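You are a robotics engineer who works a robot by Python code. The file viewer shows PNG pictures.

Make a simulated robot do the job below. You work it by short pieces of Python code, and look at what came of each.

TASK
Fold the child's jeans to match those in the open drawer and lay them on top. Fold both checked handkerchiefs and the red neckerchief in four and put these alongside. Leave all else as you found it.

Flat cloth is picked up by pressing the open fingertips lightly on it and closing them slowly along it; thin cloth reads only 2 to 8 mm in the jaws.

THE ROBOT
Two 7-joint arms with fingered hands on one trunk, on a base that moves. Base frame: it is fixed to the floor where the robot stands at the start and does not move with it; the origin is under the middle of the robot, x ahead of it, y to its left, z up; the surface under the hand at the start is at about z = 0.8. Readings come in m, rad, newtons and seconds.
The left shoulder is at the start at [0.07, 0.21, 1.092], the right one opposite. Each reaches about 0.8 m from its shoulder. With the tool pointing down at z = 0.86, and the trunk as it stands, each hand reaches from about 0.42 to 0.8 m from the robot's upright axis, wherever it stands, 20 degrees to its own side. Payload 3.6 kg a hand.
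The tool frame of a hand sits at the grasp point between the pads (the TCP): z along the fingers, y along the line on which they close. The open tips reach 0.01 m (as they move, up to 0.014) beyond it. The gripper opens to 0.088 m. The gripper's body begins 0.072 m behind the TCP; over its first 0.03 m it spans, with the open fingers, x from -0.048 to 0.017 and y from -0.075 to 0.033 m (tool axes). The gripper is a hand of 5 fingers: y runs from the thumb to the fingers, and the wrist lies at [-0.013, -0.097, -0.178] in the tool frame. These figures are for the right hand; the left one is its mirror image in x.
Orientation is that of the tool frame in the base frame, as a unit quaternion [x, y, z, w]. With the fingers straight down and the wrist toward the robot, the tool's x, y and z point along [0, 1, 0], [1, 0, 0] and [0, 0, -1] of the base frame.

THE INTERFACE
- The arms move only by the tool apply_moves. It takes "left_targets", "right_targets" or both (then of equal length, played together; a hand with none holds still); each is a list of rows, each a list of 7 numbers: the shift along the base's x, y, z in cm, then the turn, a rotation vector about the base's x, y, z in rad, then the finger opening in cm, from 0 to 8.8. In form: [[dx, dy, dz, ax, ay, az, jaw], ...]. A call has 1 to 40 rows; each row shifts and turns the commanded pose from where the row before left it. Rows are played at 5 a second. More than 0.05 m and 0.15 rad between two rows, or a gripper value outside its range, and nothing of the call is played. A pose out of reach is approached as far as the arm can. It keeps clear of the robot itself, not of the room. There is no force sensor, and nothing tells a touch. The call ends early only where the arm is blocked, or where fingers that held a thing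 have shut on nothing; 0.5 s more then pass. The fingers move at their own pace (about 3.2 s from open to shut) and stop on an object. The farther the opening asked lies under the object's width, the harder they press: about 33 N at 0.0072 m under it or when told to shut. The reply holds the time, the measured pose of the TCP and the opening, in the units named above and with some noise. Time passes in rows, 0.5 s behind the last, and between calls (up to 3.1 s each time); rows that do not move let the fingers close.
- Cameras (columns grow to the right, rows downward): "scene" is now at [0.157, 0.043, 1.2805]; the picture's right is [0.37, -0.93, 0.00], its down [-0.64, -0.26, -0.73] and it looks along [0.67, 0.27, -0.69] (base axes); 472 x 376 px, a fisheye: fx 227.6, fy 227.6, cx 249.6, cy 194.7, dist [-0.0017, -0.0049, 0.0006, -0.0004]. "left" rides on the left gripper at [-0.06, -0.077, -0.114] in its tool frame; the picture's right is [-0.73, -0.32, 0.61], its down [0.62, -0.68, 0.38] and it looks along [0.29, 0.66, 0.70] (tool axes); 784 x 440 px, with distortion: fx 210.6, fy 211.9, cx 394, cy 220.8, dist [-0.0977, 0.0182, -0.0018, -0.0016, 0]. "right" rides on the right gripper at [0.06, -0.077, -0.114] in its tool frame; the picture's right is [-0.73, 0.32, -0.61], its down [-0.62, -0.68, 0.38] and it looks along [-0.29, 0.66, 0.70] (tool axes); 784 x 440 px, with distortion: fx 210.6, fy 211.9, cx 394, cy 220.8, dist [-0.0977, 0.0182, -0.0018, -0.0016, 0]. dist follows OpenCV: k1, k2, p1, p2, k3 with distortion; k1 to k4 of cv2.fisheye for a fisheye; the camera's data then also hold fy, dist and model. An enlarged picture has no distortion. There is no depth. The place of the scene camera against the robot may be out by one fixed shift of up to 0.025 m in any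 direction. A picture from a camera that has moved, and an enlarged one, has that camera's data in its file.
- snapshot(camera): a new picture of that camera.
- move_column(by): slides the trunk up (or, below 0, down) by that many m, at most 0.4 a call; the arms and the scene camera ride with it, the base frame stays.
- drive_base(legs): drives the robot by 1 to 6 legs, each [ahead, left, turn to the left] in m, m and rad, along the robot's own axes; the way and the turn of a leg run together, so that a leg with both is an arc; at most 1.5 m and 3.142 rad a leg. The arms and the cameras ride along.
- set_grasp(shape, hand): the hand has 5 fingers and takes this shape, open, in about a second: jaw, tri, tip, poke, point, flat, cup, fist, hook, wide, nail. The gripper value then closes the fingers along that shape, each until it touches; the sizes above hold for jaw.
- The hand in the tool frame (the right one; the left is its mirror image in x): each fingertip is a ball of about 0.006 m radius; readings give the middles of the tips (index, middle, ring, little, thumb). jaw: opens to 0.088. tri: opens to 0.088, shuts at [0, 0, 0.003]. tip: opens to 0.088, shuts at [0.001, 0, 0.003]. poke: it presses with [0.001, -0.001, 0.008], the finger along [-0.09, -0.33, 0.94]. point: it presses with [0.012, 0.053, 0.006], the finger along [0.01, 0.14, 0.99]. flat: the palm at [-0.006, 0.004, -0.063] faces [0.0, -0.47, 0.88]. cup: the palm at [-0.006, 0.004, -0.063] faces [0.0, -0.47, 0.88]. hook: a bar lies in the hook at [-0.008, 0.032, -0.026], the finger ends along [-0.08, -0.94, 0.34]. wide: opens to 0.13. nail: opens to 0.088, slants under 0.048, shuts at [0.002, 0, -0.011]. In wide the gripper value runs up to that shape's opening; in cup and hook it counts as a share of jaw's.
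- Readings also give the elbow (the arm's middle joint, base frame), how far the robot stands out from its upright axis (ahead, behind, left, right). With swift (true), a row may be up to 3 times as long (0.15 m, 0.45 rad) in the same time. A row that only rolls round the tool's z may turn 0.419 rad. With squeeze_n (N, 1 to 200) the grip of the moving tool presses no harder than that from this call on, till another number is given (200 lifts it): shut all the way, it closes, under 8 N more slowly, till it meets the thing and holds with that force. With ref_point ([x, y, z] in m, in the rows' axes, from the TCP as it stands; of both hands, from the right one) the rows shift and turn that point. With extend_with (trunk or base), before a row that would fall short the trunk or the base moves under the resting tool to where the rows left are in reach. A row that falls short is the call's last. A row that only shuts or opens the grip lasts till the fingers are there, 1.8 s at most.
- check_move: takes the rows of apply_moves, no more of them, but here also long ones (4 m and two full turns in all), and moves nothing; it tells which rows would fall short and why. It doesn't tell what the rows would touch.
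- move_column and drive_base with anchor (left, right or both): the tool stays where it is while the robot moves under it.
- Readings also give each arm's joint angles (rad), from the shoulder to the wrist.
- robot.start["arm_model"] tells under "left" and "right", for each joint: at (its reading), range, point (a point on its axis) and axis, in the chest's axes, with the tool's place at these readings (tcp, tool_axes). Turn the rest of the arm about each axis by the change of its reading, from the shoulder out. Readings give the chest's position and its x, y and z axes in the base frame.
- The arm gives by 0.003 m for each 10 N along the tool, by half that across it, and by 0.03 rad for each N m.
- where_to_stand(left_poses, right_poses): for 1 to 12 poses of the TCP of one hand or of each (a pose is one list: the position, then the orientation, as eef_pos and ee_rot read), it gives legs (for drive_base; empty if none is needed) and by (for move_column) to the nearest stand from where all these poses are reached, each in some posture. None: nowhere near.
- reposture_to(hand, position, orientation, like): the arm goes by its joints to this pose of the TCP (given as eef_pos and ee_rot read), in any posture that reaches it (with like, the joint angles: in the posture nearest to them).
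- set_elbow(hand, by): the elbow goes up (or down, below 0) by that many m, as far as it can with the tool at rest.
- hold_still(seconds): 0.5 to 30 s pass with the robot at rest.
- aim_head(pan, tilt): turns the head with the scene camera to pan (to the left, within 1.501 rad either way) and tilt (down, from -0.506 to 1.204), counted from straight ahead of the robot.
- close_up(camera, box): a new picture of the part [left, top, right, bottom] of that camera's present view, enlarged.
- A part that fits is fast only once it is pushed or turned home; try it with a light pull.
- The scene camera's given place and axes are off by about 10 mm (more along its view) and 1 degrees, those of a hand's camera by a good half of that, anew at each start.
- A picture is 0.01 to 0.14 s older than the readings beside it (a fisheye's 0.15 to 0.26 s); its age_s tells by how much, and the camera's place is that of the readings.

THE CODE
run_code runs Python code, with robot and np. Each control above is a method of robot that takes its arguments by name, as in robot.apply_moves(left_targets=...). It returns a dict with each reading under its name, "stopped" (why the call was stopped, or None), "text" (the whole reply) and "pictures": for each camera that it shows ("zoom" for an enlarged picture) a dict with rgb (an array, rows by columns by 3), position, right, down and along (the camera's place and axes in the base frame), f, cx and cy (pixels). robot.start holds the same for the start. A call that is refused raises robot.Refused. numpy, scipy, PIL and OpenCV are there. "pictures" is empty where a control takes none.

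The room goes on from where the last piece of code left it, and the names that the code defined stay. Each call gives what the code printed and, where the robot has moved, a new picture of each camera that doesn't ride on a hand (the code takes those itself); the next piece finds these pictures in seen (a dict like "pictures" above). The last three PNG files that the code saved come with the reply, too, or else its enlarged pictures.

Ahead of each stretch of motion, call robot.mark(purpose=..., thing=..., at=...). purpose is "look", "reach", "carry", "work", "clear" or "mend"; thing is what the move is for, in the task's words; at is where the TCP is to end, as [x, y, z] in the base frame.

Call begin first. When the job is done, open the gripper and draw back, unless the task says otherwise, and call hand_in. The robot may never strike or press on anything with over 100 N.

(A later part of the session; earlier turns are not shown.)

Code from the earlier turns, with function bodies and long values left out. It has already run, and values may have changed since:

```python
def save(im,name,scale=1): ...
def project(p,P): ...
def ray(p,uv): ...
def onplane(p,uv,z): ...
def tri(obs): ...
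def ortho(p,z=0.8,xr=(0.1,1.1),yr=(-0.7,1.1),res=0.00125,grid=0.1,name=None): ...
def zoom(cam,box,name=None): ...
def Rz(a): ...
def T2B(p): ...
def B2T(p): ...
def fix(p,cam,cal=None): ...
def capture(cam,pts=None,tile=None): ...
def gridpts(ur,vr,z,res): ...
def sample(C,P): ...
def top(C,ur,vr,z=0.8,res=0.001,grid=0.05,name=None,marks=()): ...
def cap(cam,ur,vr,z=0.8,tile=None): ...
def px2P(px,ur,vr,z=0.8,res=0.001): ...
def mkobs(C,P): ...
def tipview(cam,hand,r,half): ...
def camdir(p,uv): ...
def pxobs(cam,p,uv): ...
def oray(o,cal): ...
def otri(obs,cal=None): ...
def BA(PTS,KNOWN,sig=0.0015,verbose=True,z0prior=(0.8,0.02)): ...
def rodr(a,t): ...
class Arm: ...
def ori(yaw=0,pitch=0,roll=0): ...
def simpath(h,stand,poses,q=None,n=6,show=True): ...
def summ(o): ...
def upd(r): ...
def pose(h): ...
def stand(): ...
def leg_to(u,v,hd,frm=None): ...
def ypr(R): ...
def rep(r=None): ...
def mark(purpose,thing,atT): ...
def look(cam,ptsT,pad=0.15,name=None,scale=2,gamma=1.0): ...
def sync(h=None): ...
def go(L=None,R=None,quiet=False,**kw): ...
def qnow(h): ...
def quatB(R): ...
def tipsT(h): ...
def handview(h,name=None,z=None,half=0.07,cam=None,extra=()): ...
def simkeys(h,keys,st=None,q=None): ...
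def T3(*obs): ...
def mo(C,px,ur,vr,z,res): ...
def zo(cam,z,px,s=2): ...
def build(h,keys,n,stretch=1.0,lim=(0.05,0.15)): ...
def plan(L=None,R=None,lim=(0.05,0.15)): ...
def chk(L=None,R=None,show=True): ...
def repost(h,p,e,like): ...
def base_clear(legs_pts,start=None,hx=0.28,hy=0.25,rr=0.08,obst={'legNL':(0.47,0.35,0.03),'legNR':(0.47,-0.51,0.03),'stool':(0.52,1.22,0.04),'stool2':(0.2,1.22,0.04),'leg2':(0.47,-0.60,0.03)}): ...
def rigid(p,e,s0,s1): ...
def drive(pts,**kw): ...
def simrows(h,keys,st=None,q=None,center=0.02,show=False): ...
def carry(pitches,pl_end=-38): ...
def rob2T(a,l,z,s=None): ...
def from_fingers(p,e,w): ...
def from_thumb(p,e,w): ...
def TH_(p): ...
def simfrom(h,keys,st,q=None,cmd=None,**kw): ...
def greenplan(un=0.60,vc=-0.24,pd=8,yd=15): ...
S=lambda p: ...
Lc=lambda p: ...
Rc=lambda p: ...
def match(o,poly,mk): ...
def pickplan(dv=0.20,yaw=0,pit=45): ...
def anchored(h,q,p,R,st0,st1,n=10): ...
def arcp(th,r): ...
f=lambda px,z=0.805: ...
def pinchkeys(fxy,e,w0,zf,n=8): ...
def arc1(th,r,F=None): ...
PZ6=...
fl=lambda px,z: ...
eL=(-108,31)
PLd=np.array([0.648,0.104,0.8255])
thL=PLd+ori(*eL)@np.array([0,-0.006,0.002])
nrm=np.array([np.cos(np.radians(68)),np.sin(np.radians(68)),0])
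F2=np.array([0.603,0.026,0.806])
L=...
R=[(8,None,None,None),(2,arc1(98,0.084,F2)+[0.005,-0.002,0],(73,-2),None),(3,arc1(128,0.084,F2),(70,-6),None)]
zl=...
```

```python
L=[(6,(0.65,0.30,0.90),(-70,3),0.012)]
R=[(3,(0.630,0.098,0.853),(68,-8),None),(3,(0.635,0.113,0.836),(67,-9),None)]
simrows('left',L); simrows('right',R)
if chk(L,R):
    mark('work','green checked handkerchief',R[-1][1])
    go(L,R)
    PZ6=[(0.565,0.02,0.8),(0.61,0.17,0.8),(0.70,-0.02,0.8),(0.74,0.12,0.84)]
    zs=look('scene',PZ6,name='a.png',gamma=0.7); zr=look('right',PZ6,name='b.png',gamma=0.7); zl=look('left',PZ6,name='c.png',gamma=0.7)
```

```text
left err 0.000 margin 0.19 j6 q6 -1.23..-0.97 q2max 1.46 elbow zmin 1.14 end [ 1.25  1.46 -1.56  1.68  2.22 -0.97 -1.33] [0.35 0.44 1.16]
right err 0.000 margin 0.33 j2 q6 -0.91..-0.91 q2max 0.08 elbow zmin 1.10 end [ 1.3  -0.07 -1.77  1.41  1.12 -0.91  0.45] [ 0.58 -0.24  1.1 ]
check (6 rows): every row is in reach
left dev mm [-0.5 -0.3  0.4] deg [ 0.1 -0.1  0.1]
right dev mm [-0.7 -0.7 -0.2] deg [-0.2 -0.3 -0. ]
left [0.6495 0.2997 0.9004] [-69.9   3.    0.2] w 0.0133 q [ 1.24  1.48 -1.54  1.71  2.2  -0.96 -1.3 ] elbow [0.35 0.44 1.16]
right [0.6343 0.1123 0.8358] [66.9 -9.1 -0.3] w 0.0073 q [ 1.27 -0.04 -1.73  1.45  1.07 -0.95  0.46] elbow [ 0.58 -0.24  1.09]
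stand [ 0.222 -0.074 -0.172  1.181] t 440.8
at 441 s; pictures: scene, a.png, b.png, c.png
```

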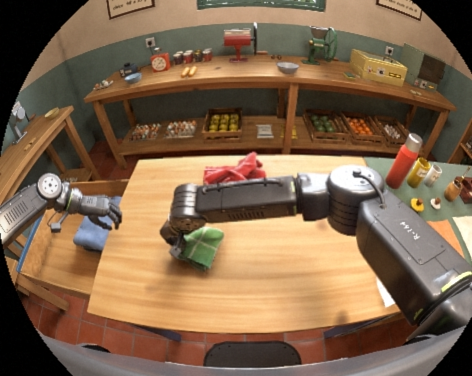

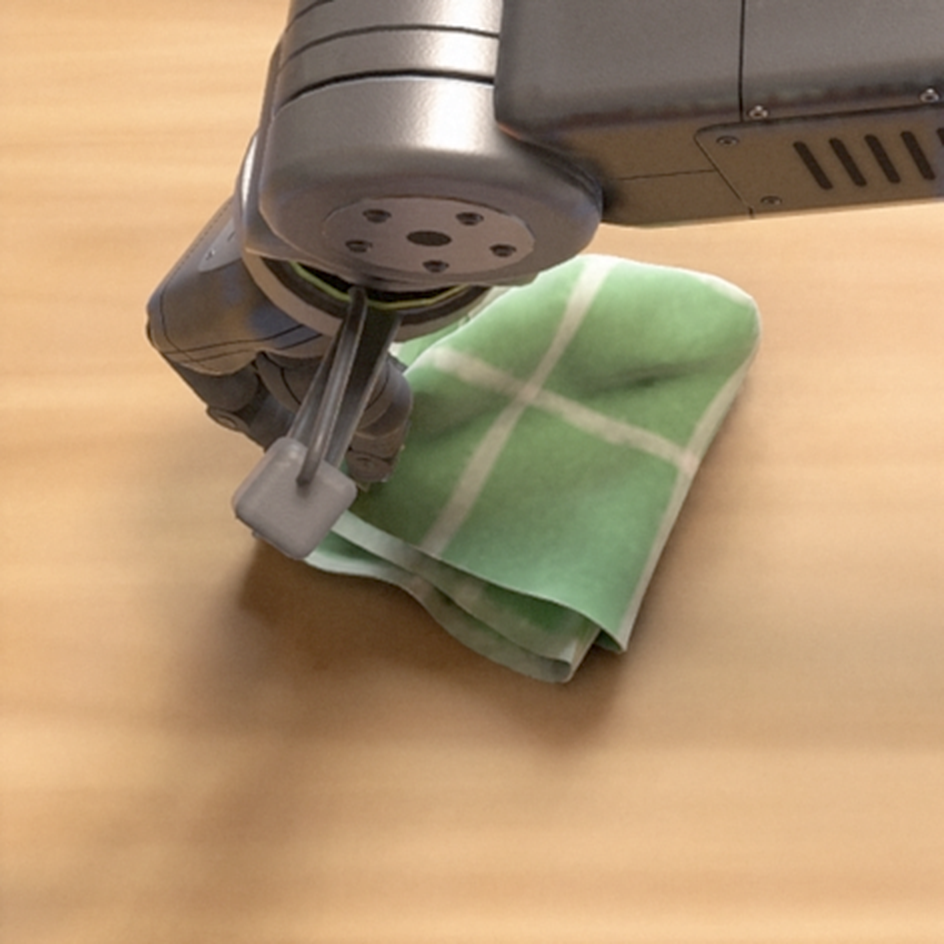

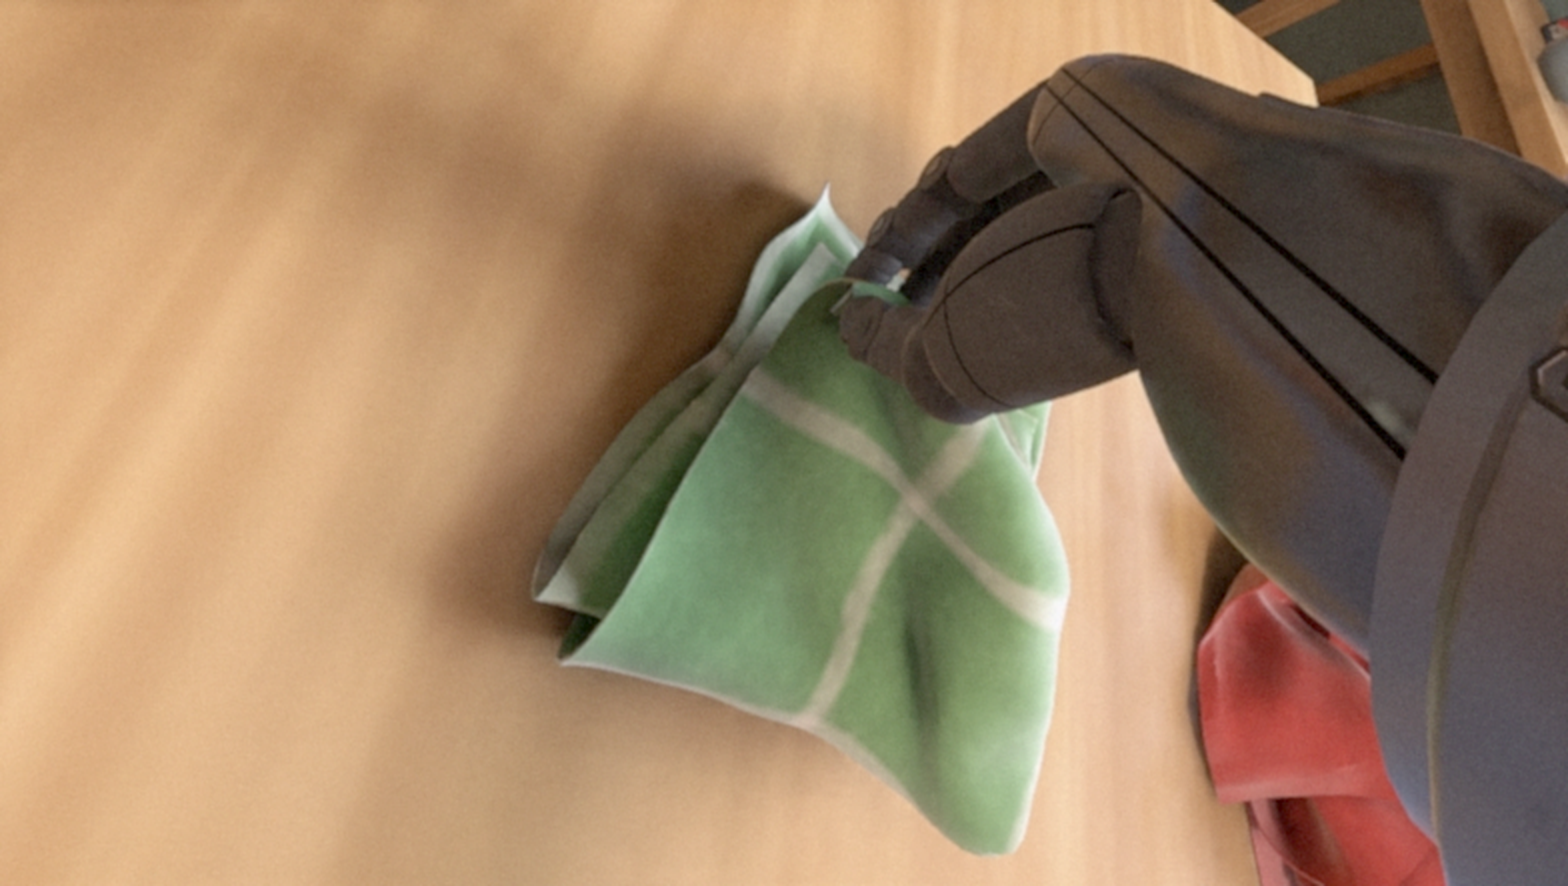

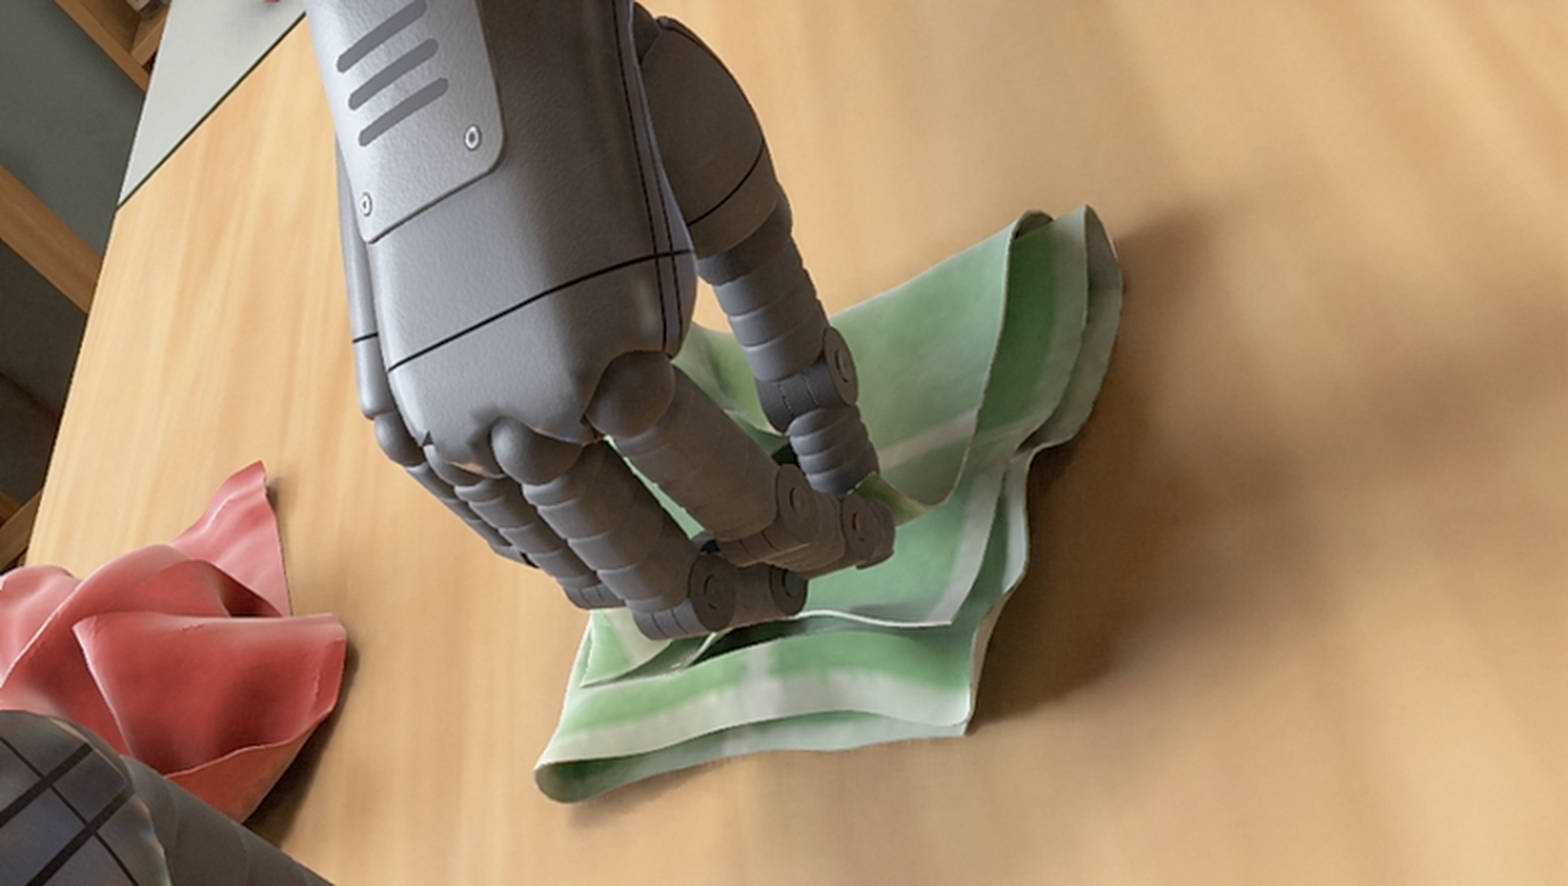

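```python
q=T3(S((432,552)),Rc((748,378)),Lc((978,422))); fo=T3(S((625,650)),Rc((562,662)),Lc((1035,210))); print(q,fo)
print('2nd',T3(Rc((822,242)),Lc((950,626))),'3rd',T3(Rc((828,184)),Lc((968,722))))
fl=lambda px,z: B2T(onplane(fix(zl,'left'),np.array(px)/2-0.5,z))
print('upper far corner',fl((583,685),0.818),'lower far',fl((545,780),0.81))
```

```text
(array([0.611, 0.093, 0.817]), array([1.3, 1.6, 0.3])) (array([0.587, 0.036, 0.812]), array([2. , 2.1, 3.1]))
2nd (array([0.627, 0.134, 0.812]), array([1., 1.])) 3rd (array([0.629, 0.154, 0.807]), array([1.7, 1.7]))
upper far corner [0.70942409 0.09748837 0.818     ] lower far [0.72746699 0.10937782 0.81      ]
at 441 s; pictures: none, as the robot has not moved
```

```python
t1=np.array([0.6325,0.1075,0.8315])
R=[(5,from_thumb(t1,(67,2),0.045),(67,2),0.045),(1,None,None,None)]
R2=[(3,from_thumb(t1+[0.0,-0.01,0.05],(66,4),0.04),(66,4),0.04)]
simrows('right',R+R2)
if chk(None,R+R2):
    mark('clear','green checked handkerchief',R[0][1])
    go(None,R)
    zs=look('scene',PZ6,name='a.png',gamma=0.7); zr=look('right',PZ6,name='b.png',gamma=0.7); zl=look('left',PZ6,name='c.png',gamma=0.7)
```

```text
right err 0.000 margin 0.35 j2 q6 -0.91..-0.78 q2max 0.05 elbow zmin 1.07 end [ 1.26  0.05 -1.64  1.6   0.9  -0.86  0.56] [ 0.58 -0.27  1.09]
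check (9 rows): every row is in reach
right dev mm [-0.3 -0.4 -0.3] deg [-0.1 -0.  -0. ]
left [0.6493 0.2996 0.9004] [-70.1   3.    0. ] w 0.0122 q [ 1.23  1.48 -1.55  1.71  2.2  -0.96 -1.31] elbow [0.35 0.44 1.16]
right [0.6433 0.1332 0.8342] [67.  2. -0.] w 0.0442 q [ 1.17 -0.   -1.68  1.47  0.88 -0.8   0.49] elbow [ 0.57 -0.25  1.06]
stand [ 0.222 -0.073 -0.172  1.183] t 442.5
at 442 s; pictures: scene, a.png, b.png, c.png
```

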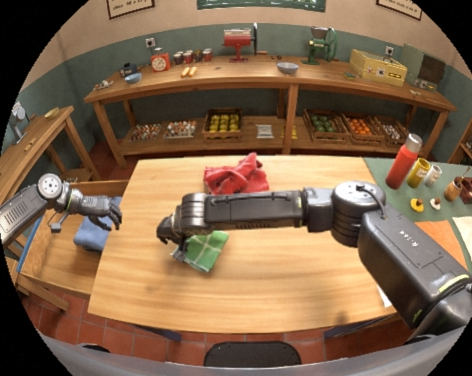

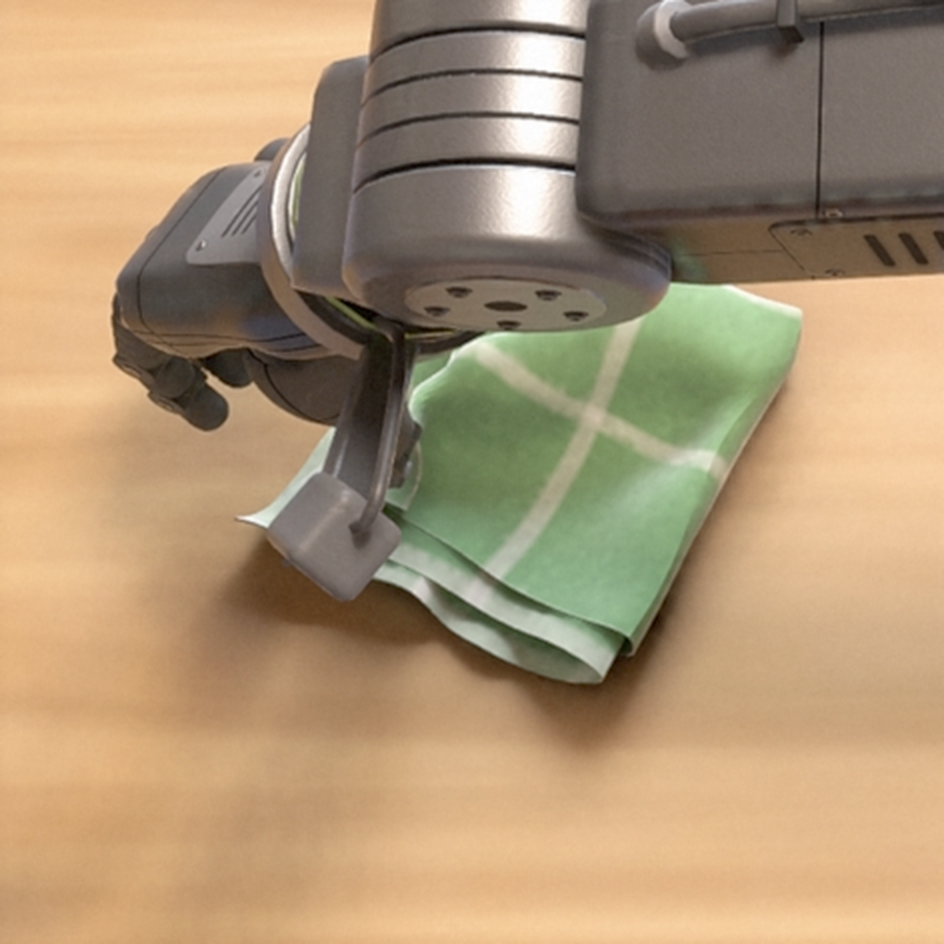

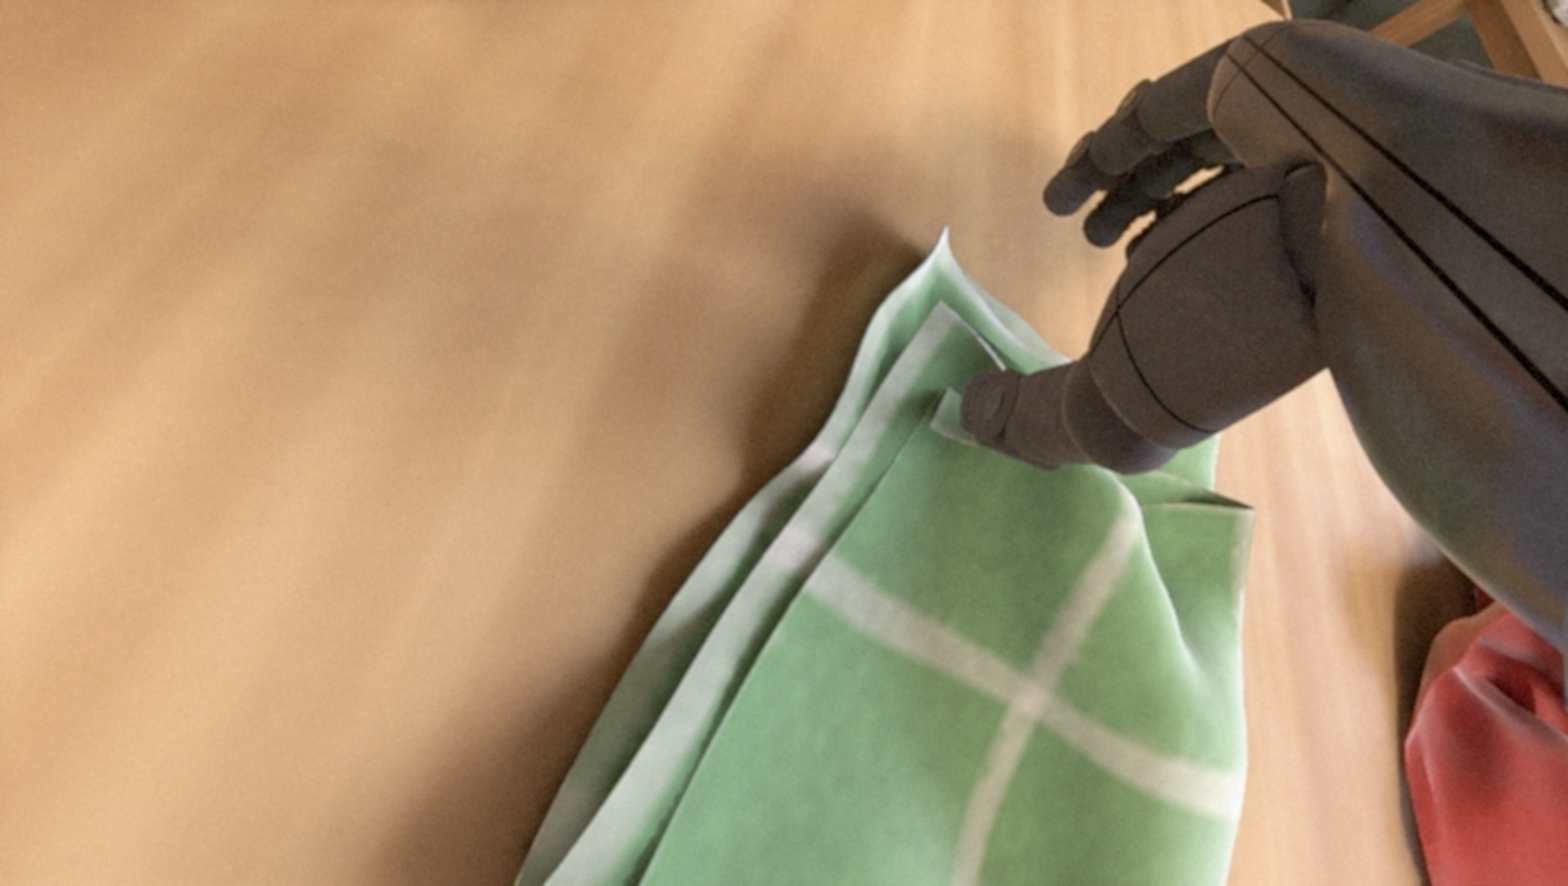

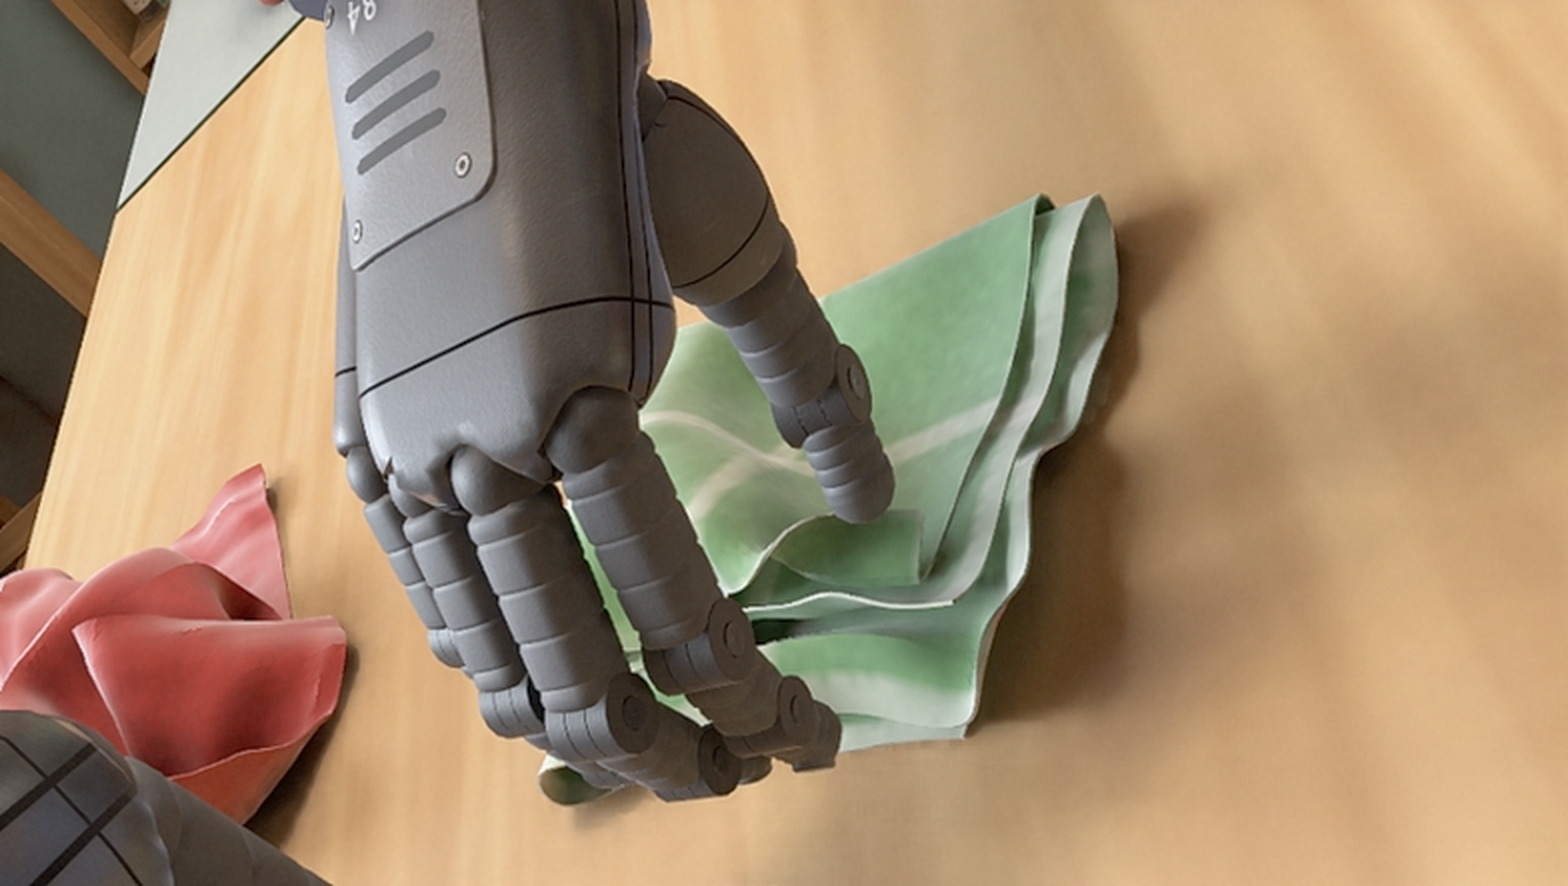

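```python
print('1st corner',T3(Rc((930,428)),Lc((920,510))),'crease near',T3(Rc((948,388)),Lc((920,582))))
print('quarter',T3(S((495,573)),Rc((812,575)),Lc((992,412))),'fold',T3(S((633,652)),Lc((1040,196))))
print('2nd',T3(Rc((941,301)),Lc((953,603))),'3rd',T3(S((235,518)),Rc((947,226)),Lc((968,722))))
print('x',T3(S((592,417)),Rc((1030,705))),'hem mid',T3(S((478,345)),Rc((1132,515))))
print(tipsT('right'))
PZ7=[(0.60,0.06,0.8),(0.62,0.16,0.8),(0.70,0.04,0.8),(0.73,0.12,0.83)]
z1=look('right',PZ7,name='a.png',gamma=0.7); z2=look('left',PZ7,name='b.png',gamma=0.7)
```

```text
1st corner (array([0.626, 0.104, 0.815]), array([1.5, 1.5])) crease near (array([0.632, 0.114, 0.808]), array([0.9, 0.9]))
quarter (array([0.61 , 0.077, 0.806]), array([0.8, 2.1, 1.4])) fold (array([0.586, 0.033, 0.813]), array([2.1, 2.1]))
2nd (array([0.624, 0.132, 0.815]), array([1., 1.])) 3rd (array([0.628, 0.155, 0.808]), array([0.2, 1.9, 2.1]))
x (array([0.658, 0.053, 0.809]), array([0.9, 0.9])) hem mid (array([0.676, 0.088, 0.823]), array([0.5, 0.5]))
[[0.65028027 0.16297274 0.83171957]
 [0.66449463 0.15551303 0.83178763]
 [0.67570755 0.1507131  0.83559828]
 [0.68676952 0.14608115 0.8454155 ]
 [0.63167215 0.10643241 0.83110334]]
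at 442 s; pictures: a.png, b.png
```

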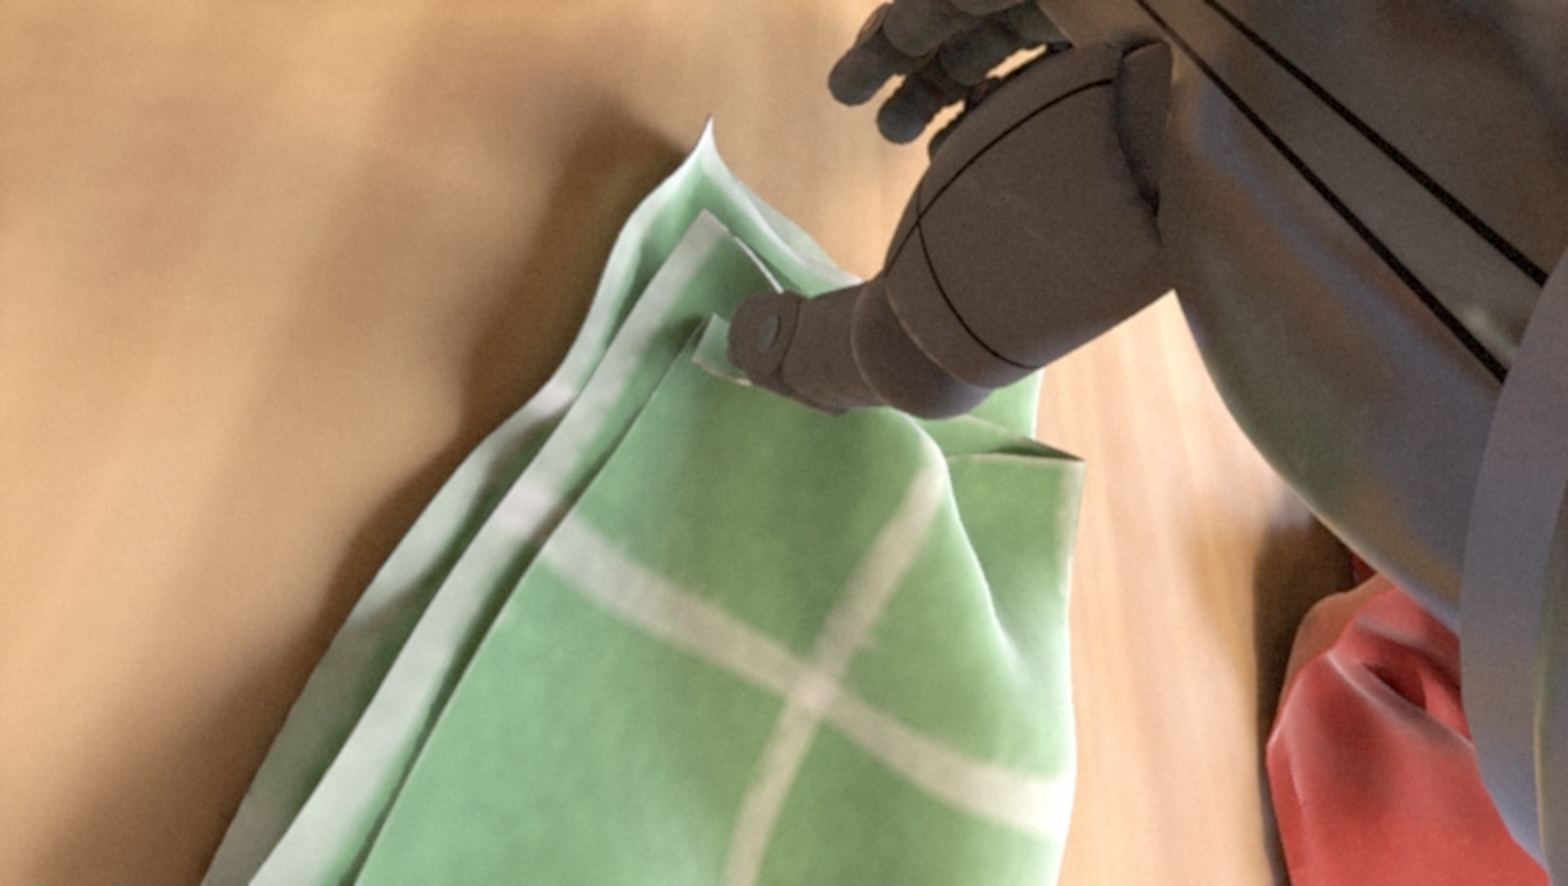

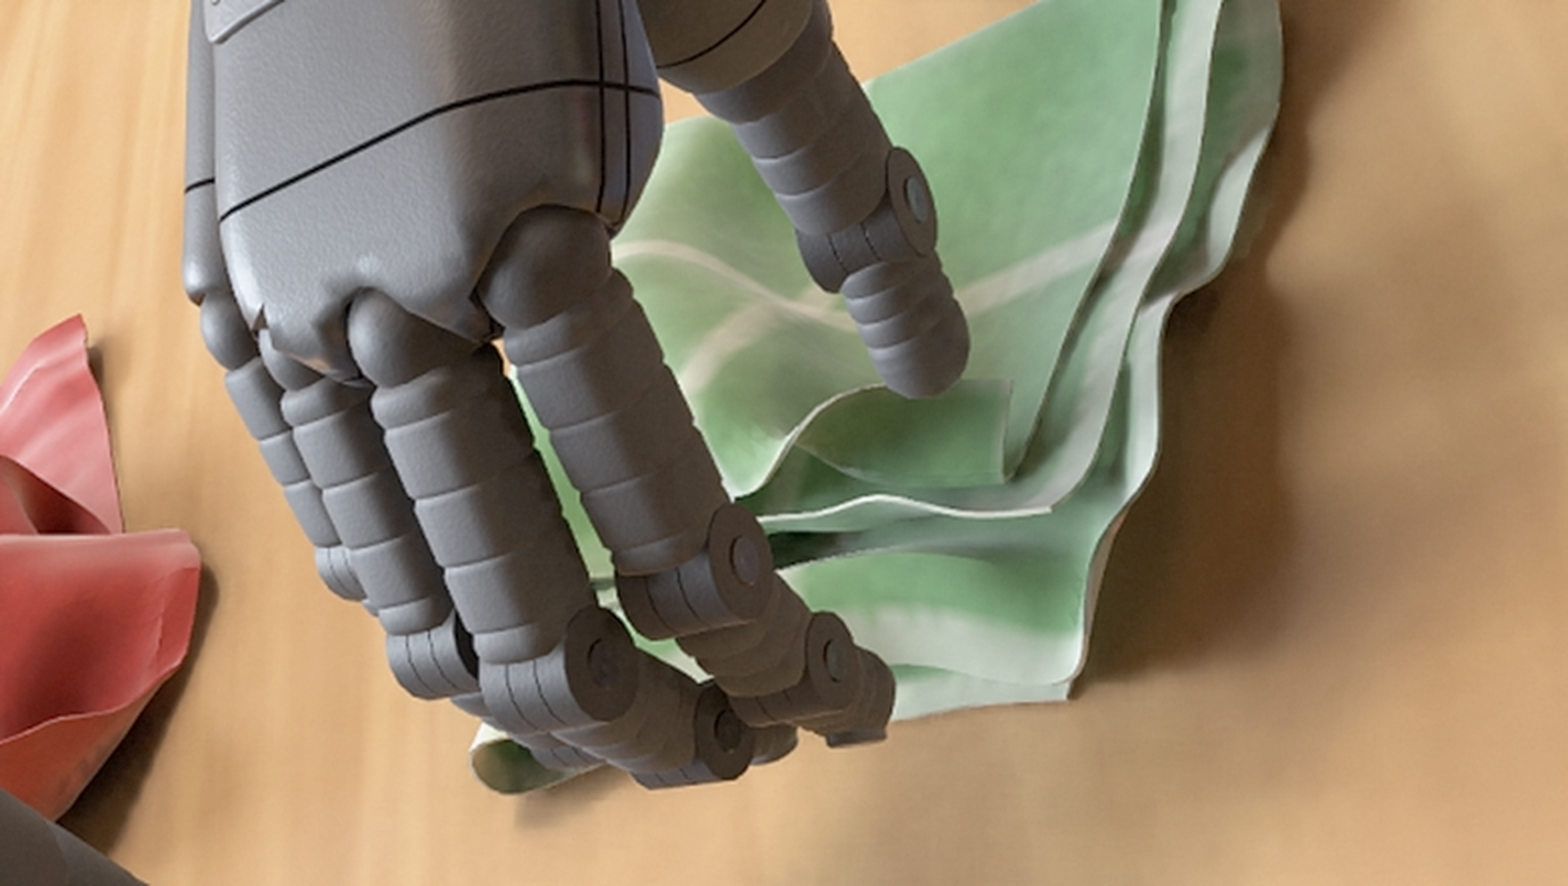

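```python
eR=(66,0); wR=0.038
t1=np.array([0.641,0.079,0.829])
R=[(3,from_thumb(t1,eR,wR)+[0,0,0.002],eR,wR)]
mark('mend','green checked handkerchief',R[0][1])
go(None,R)
zs=look('scene',PZ7,name='a.png',gamma=0.7); zr=look('right',PZ7,name='b.png',gamma=0.7); zl=look('left',PZ7,name='c.png',gamma=0.7); print(tipsT('right'))
```

```text
right dev mm [-0.4 -0.9 -0.4] deg [ 0.2 -0.1  0.2]
left [0.6493 0.2996 0.9005] [-70.1   3.    0. ] w 0.0122 q [ 1.23  1.48 -1.55  1.71  2.2  -0.96 -1.31] elbow [0.35 0.44 1.16]
right [0.6507 0.101  0.8326] [66.2  0.2  0. ] w 0.0385 q [ 1.18  0.08 -1.68  1.54  0.9  -0.83  0.48] elbow [ 0.57 -0.28  1.06]
stand [ 0.222 -0.073 -0.172  1.183] t 444.0
[[0.65644061 0.1260225  0.83020158]
 [0.66973568 0.11949249 0.83019663]
 [0.68232369 0.11457804 0.83219669]
 [0.69469175 0.11114135 0.84350201]
 [0.64035963 0.07824297 0.83080015]]
at 444 s; pictures: scene, a.png, b.png, c.png
```

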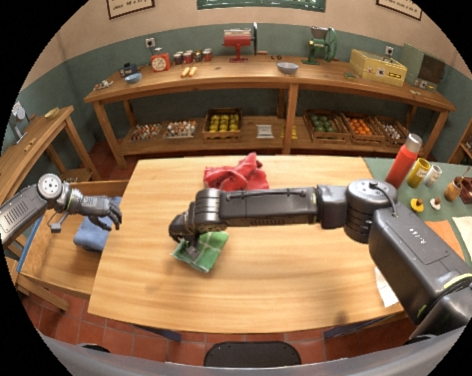

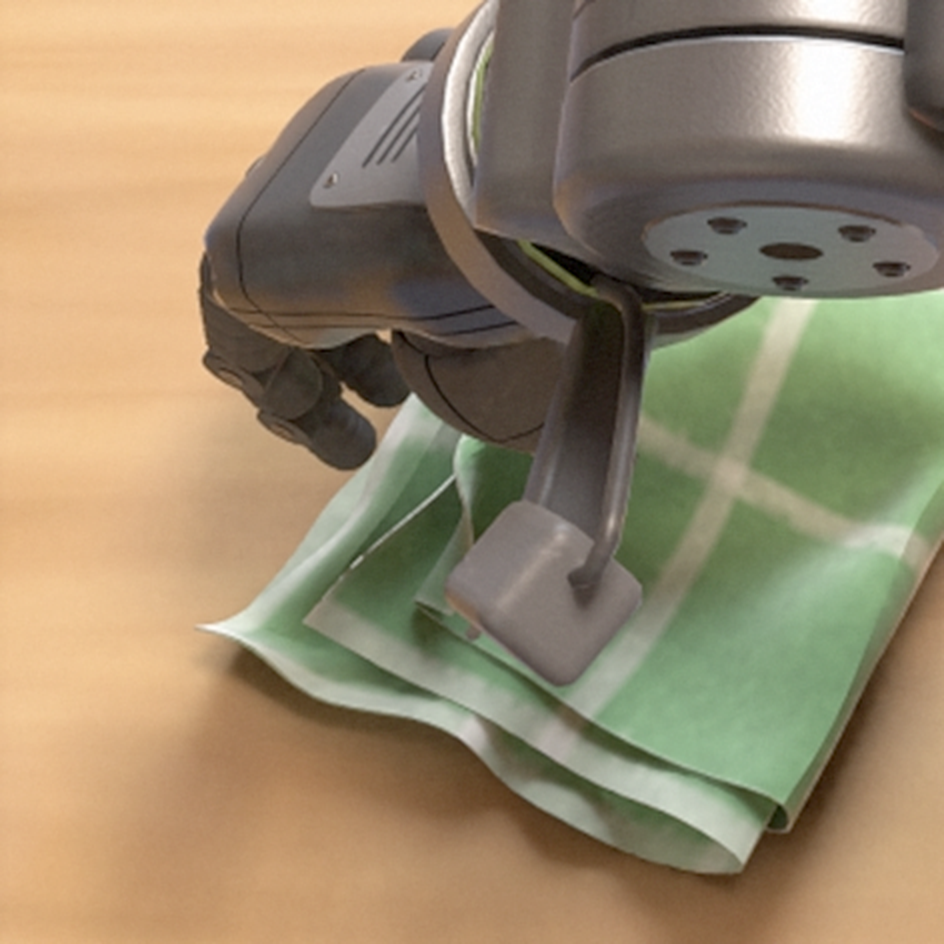

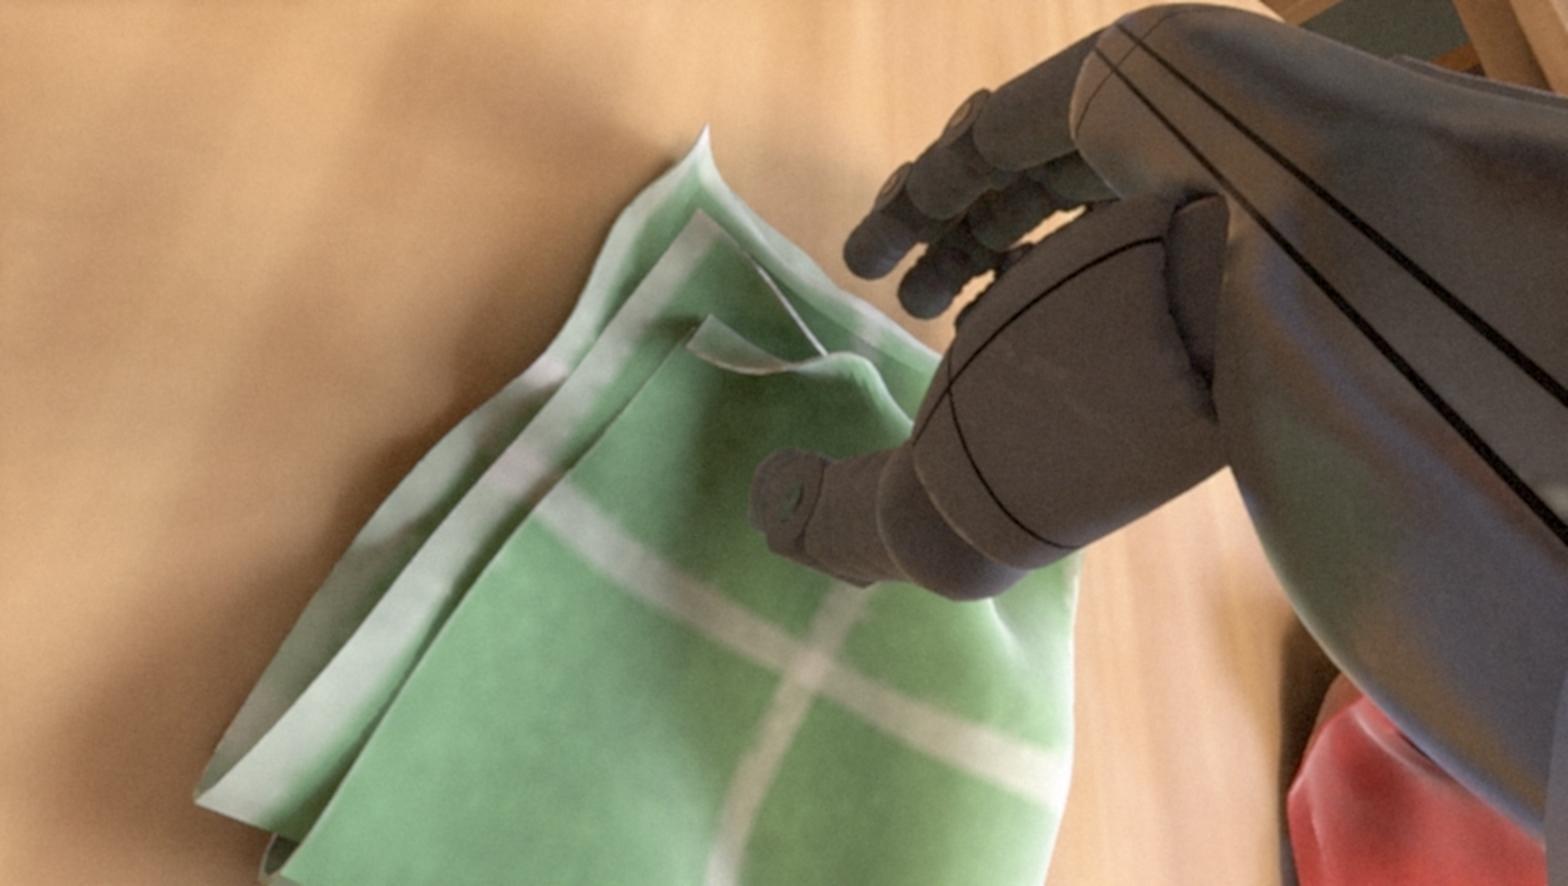

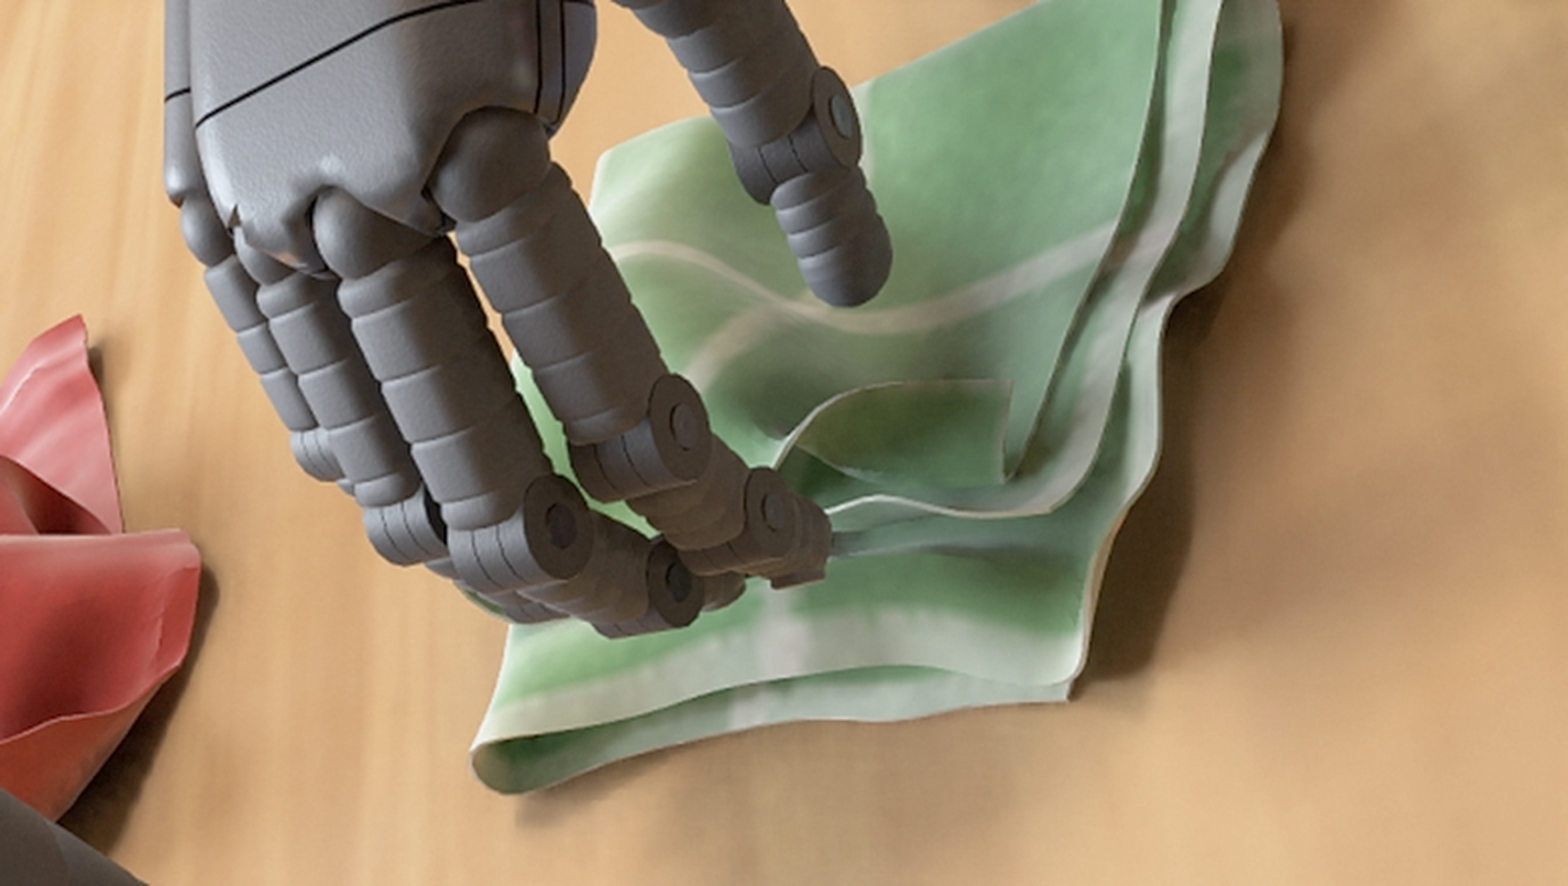

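```python
h1=[(1010,380),(950,382),(890,383),(850,392),(815,412),(790,440),(775,470)]
for p in [(687,347),(710,363),(745,373),(785,369),(820,358),(850,353),(875,372)]: print('1st',p,match(Rc(p),h1,Lc))
h2=[(1050,510),(980,514),(930,508),(880,497),(850,502),(825,514)]
for p in [(698,208),(730,238),(760,270),(790,305),(825,352)]: print('2nd',p,match(Rc(p),h2,Lc))
h3=[(1078,672),(1040,682),(960,670),(890,665),(800,676),(720,692),(600,722),(500,737)]
for p in [(708,124),(715,170),(750,212),(800,255),(845,293),(900,325)]: print('3rd',p,match(Rc(p),h3,Lc))
```

```text
1st (687, 347) (array([0.626, 0.104, 0.815]), array([1., 1.]))
1st (710, 363) (array([0.629, 0.101, 0.815]), array([0.2, 0.2]))
1st (745, 373) (array([0.635, 0.1  , 0.818]), array([0., 0.]))
1st (785, 369) (array([0.64 , 0.1  , 0.823]), array([0.1, 0.1]))
1st (820, 358) (array([0.645, 0.102, 0.827]), array([0.1, 0.1]))
1st (850, 353) (array([0.65 , 0.104, 0.828]), array([0., 0.]))
1st (875, 372) (array([0.659, 0.103, 0.824]), array([0., 0.]))
2nd (698, 208) (array([0.624, 0.132, 0.815]), array([1.1, 1.1]))
2nd (730, 238) (array([0.631, 0.127, 0.814]), array([0., 0.]))
2nd (760, 270) (array([0.638, 0.122, 0.815]), array([0.1, 0.1]))
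2nd (790, 305) (array([0.644, 0.116, 0.816]), array([0.1, 0.1]))
2nd (825, 352) (array([0.653, 0.108, 0.815]), array([0., 0.]))
3rd (708, 124) (array([0.627, 0.155, 0.809]), array([1.7, 1.7]))
3rd (715, 170) (array([0.631, 0.149, 0.803]), array([0., 0.]))
3rd (750, 212) (array([0.64 , 0.142, 0.802]), array([0.1, 0.1]))
3rd (800, 255) (array([0.653, 0.134, 0.804]), array([0., 0.]))
3rd (845, 293) (array([0.664, 0.128, 0.805]), array([0.3, 0.3]))
3rd (900, 325) (array([0.678, 0.123, 0.807]), array([0.3, 0.3]))
at 444 s; pictures: none, as the robot has not moved
```

```python
Pm=np.array([0.6475,0.1015,0.8195])
R=[(2,from_thumb((0.639,0.081,0.8175),eR,0.036),eR,0.036),(7,Pm,eR,0.0),(2,None,None,None),(5,(0.652,0.135,0.8235),(66,-8),0.0),(1,None,None,None)]
simrows('right',R)
if chk(None,R):
    mark('mend','green checked handkerchief',R[-2][1])
    go(None,R,squeeze_n=5)
    zs=look('scene',PZ6,name='a.png',gamma=0.7); zr=look('right',PZ6,name='b.png',gamma=0.7); zl=look('left',PZ7,name='c.png',gamma=0.7); print(tipsT('right'))
```

```text
right err 0.000 margin 0.26 j2 q6 -0.93..-0.80 q2max 0.06 elbow zmin 1.05 end [ 1.18 -0.14 -1.67  1.24  1.06 -0.93  0.34] [ 0.57 -0.21  1.07]
check (17 rows): every row is in reach
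right dev mm [-0.7 -1.2 -0.1] deg [-0.1 -0.1  0.2]
left [0.6493 0.2996 0.9005] [-70.1   3.    0. ] w 0.0122 q [ 1.23  1.48 -1.54  1.71  2.2  -0.96 -1.3 ] elbow [0.35 0.44 1.16]
right [0.6513 0.1338 0.8234] [66.1 -8.  -0.1] w 0.0075 q [ 1.18 -0.11 -1.65  1.29  1.03 -0.95  0.35] elbow [ 0.57 -0.22  1.06]
stand [ 0.222 -0.074 -0.172  1.182] t 449.6
[[0.64918852 0.14334995 0.82005073]
 [0.66373338 0.13915075 0.81949087]
 [0.67376532 0.12896107 0.82228029]
 [0.68711646 0.12681464 0.83232567]
 [0.64824284 0.13083541 0.82354529]]
at 450 s; pictures: scene, a.png, b.png, c.png
```

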